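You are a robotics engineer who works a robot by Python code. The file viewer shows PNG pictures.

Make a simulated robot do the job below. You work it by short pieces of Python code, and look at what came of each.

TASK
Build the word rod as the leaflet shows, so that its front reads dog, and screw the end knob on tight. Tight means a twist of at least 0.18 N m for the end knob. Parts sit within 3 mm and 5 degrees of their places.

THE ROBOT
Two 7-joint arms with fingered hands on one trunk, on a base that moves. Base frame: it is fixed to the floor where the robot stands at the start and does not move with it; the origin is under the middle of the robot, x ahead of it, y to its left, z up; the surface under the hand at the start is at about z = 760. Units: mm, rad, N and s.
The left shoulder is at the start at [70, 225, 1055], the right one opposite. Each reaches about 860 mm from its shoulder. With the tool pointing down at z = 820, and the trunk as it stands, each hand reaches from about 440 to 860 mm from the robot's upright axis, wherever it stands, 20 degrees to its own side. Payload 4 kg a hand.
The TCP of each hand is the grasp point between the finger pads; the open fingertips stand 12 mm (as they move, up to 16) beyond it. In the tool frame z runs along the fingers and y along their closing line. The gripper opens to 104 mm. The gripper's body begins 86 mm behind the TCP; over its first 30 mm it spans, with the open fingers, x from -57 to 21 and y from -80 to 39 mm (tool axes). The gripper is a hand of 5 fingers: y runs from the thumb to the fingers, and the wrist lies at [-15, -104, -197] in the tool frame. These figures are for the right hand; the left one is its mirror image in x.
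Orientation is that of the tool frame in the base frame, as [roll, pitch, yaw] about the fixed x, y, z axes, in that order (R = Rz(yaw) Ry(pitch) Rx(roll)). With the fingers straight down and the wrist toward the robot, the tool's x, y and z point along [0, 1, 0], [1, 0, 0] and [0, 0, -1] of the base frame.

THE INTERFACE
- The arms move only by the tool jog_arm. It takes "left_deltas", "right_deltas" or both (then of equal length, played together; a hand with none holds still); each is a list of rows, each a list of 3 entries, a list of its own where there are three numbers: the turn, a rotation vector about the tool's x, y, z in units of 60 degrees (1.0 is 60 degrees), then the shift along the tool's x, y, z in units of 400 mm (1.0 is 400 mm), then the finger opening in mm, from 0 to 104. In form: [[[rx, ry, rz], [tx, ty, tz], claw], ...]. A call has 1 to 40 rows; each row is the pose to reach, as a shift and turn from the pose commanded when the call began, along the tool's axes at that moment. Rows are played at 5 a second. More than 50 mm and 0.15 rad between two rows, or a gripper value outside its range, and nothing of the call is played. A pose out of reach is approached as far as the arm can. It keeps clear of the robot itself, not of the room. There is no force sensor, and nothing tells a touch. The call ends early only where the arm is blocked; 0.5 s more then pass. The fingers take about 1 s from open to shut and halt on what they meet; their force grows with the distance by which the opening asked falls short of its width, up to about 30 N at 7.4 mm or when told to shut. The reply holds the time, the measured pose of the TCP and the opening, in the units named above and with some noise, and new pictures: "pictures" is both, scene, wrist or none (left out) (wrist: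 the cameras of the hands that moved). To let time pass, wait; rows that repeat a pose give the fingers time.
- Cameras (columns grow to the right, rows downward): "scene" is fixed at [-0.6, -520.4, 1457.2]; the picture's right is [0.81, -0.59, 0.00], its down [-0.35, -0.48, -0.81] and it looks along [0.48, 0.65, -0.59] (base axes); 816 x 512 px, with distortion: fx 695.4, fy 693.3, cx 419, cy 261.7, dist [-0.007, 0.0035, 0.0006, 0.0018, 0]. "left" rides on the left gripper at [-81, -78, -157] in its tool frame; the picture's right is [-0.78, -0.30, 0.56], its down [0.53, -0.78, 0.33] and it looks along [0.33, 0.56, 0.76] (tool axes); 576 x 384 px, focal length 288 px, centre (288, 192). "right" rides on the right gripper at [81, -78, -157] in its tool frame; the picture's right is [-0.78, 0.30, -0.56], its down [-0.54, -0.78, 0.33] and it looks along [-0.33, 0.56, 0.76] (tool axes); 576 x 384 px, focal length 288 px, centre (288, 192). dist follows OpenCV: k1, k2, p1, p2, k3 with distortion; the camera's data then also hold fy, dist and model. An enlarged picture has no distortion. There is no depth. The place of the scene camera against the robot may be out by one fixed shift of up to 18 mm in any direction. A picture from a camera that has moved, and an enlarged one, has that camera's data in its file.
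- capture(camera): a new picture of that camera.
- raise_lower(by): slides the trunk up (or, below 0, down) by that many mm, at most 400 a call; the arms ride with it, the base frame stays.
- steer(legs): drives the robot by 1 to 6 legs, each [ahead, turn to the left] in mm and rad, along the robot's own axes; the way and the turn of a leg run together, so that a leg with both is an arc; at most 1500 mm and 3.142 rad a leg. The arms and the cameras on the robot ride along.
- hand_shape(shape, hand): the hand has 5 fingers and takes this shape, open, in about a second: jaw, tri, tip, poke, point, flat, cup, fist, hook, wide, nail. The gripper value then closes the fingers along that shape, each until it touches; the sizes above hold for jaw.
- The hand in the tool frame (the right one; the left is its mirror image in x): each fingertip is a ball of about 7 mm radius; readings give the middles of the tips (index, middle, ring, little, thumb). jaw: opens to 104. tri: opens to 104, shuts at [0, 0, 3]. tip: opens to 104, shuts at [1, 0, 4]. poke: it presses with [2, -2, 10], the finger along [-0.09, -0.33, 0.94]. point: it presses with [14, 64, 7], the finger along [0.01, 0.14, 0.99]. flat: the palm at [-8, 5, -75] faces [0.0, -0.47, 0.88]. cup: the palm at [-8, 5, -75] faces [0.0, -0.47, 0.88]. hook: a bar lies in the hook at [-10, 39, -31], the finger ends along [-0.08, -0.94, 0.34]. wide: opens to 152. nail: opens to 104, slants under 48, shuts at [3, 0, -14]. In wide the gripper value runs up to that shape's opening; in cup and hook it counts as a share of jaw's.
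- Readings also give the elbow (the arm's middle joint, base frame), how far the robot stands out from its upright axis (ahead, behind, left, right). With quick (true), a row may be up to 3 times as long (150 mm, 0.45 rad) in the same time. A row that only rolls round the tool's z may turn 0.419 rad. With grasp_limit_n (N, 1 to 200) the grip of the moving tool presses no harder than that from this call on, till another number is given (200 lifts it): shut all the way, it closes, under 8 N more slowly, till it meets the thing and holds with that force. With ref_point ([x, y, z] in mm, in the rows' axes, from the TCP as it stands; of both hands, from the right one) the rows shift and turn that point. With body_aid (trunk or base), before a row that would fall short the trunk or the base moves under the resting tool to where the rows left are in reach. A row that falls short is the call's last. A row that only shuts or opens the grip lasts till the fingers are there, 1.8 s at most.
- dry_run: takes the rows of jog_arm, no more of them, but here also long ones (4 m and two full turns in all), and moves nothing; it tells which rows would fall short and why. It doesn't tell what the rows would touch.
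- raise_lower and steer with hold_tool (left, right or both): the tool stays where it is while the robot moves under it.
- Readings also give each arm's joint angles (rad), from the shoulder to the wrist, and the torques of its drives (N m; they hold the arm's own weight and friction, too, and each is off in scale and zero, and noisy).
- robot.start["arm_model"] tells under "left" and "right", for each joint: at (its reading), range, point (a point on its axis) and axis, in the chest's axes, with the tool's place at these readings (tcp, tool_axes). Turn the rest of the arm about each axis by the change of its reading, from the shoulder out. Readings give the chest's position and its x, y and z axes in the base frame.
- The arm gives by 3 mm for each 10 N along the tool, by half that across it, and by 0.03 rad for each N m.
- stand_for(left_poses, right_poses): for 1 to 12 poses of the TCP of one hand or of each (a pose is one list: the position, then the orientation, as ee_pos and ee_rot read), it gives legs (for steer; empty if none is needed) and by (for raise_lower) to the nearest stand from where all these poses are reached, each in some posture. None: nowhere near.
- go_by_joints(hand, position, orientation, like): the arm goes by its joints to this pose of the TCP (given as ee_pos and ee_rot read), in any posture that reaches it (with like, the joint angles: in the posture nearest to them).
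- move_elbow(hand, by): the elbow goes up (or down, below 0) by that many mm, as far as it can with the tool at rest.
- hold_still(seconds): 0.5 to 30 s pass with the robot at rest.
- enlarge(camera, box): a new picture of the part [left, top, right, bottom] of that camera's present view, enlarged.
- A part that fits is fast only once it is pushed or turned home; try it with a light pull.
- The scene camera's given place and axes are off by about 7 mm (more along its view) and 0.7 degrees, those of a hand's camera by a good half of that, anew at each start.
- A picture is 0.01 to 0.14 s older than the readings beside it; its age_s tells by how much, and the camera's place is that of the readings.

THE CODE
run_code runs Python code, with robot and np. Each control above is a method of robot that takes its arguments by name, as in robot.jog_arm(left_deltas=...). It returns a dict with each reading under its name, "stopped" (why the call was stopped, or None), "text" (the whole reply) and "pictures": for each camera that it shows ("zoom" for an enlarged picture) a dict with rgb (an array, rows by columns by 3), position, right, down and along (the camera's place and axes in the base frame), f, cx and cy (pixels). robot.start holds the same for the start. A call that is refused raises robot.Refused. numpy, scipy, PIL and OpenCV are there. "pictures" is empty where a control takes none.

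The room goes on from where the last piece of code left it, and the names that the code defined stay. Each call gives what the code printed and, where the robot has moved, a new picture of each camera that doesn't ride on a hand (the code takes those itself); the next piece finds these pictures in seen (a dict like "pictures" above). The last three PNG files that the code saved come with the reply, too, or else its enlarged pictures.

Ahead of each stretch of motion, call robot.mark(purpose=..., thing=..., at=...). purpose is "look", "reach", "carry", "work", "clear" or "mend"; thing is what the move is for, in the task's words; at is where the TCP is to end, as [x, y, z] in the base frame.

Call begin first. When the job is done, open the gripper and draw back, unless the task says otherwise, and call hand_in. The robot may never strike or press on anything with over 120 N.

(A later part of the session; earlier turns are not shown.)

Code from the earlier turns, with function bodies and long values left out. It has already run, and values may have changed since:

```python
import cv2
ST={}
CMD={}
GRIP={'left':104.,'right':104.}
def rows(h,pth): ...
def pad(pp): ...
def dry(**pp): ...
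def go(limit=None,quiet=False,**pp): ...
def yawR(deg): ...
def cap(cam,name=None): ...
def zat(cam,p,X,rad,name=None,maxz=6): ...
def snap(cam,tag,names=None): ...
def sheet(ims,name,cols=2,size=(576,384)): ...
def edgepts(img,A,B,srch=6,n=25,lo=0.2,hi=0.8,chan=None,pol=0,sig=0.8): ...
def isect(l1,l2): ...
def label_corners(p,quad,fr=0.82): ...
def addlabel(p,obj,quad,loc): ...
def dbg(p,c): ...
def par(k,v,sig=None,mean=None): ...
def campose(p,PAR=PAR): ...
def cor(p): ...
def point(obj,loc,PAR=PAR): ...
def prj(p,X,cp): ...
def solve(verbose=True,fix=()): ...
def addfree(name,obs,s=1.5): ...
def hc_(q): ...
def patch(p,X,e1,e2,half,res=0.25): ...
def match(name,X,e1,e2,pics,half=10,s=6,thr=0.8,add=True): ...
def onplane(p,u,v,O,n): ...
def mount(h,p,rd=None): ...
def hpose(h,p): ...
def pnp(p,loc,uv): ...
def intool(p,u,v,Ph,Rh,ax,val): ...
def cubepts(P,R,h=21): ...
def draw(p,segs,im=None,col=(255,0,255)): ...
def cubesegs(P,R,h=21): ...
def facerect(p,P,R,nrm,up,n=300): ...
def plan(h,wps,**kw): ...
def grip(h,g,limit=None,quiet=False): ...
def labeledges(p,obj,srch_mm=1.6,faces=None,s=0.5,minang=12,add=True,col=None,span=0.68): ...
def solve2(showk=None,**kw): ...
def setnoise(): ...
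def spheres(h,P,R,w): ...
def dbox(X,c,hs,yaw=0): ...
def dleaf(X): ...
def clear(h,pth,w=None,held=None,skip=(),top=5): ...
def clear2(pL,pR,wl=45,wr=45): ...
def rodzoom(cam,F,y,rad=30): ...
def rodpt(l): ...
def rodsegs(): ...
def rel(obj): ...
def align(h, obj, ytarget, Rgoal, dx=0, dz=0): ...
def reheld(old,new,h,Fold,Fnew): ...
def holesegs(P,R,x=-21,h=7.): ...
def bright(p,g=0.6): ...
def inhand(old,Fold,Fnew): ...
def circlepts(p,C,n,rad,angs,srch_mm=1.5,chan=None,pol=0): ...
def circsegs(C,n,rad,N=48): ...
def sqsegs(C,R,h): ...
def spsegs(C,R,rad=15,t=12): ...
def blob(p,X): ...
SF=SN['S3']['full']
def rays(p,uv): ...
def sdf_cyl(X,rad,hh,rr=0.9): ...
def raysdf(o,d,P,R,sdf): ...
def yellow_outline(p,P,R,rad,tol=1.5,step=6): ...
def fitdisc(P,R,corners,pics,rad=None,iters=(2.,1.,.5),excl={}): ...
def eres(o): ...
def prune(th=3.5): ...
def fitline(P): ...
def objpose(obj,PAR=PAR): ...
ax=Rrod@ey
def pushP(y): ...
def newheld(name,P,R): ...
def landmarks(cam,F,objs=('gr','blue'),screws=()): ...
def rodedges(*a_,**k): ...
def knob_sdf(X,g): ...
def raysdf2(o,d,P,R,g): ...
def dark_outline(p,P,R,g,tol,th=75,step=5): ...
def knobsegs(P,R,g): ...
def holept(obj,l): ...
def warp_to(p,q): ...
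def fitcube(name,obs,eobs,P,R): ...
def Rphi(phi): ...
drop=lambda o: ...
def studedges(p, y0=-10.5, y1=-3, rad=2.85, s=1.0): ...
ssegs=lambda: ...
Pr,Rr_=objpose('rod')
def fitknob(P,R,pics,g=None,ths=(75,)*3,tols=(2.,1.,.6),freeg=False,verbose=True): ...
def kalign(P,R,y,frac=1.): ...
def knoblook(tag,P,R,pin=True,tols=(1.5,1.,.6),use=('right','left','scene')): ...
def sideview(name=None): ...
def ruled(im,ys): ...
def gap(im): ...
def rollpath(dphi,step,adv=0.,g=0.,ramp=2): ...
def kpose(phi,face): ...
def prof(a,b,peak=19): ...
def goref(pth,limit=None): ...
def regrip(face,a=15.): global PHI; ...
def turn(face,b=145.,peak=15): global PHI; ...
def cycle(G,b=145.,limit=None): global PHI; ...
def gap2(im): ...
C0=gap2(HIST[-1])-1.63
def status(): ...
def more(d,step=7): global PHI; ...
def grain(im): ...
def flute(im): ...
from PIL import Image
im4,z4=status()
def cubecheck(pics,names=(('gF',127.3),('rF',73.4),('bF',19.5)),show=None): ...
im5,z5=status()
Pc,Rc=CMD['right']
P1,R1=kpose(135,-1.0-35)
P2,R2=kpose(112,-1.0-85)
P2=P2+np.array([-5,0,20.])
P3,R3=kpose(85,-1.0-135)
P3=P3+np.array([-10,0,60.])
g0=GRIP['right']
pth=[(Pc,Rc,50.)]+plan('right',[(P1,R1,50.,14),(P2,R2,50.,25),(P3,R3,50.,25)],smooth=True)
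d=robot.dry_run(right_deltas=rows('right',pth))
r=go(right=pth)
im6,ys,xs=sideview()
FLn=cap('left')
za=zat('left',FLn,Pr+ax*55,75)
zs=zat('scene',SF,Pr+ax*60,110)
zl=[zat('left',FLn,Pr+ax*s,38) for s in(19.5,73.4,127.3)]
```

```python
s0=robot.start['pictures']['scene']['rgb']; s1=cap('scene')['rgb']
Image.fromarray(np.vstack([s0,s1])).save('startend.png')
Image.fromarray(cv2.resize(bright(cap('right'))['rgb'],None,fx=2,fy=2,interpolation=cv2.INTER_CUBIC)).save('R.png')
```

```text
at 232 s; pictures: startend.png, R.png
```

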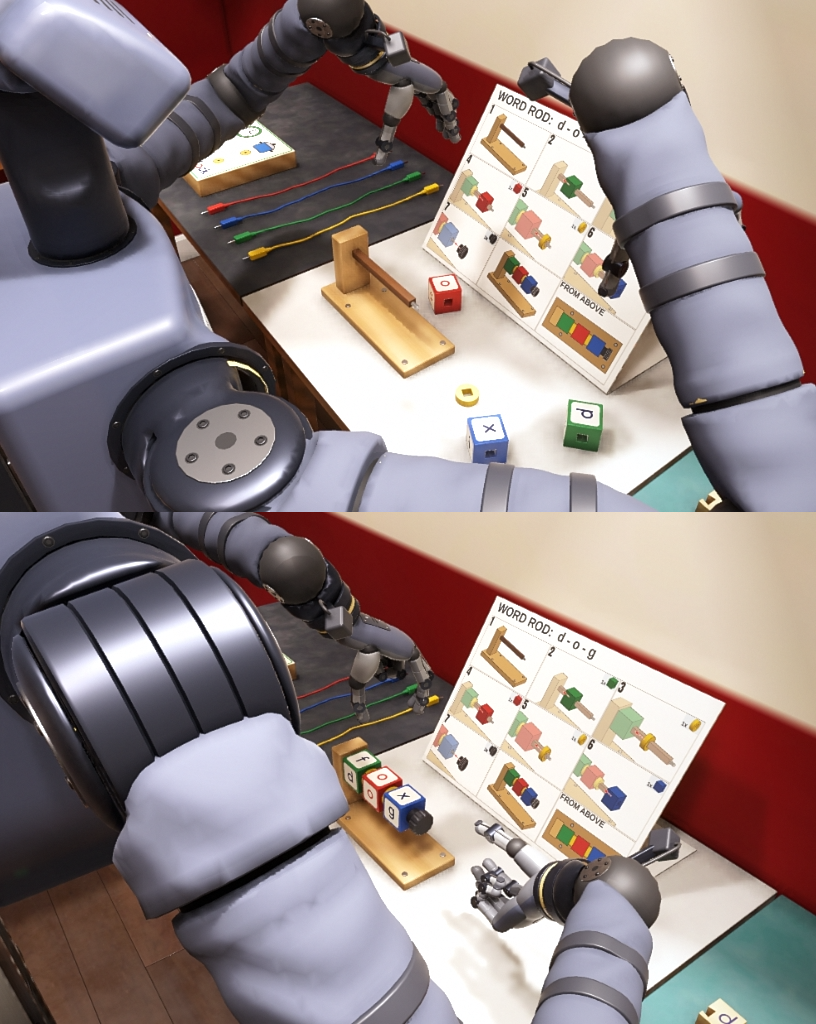

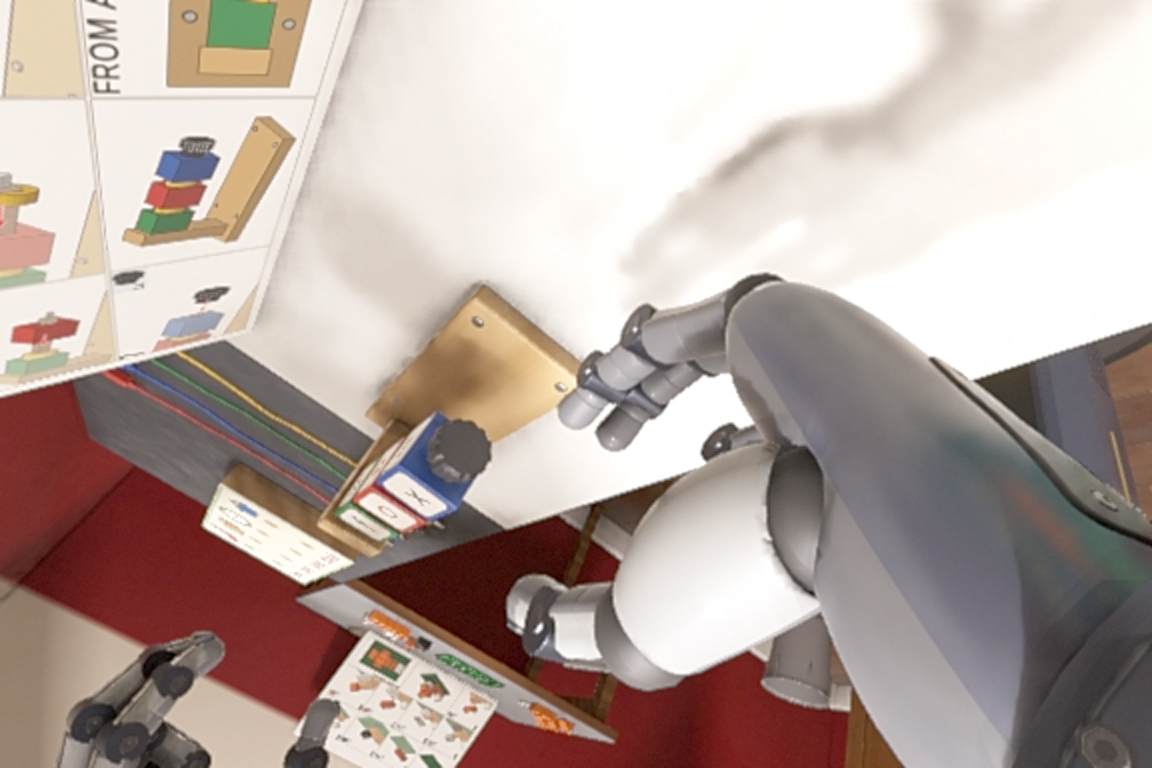

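Request:
hand_in()

```text
Handed in.
```

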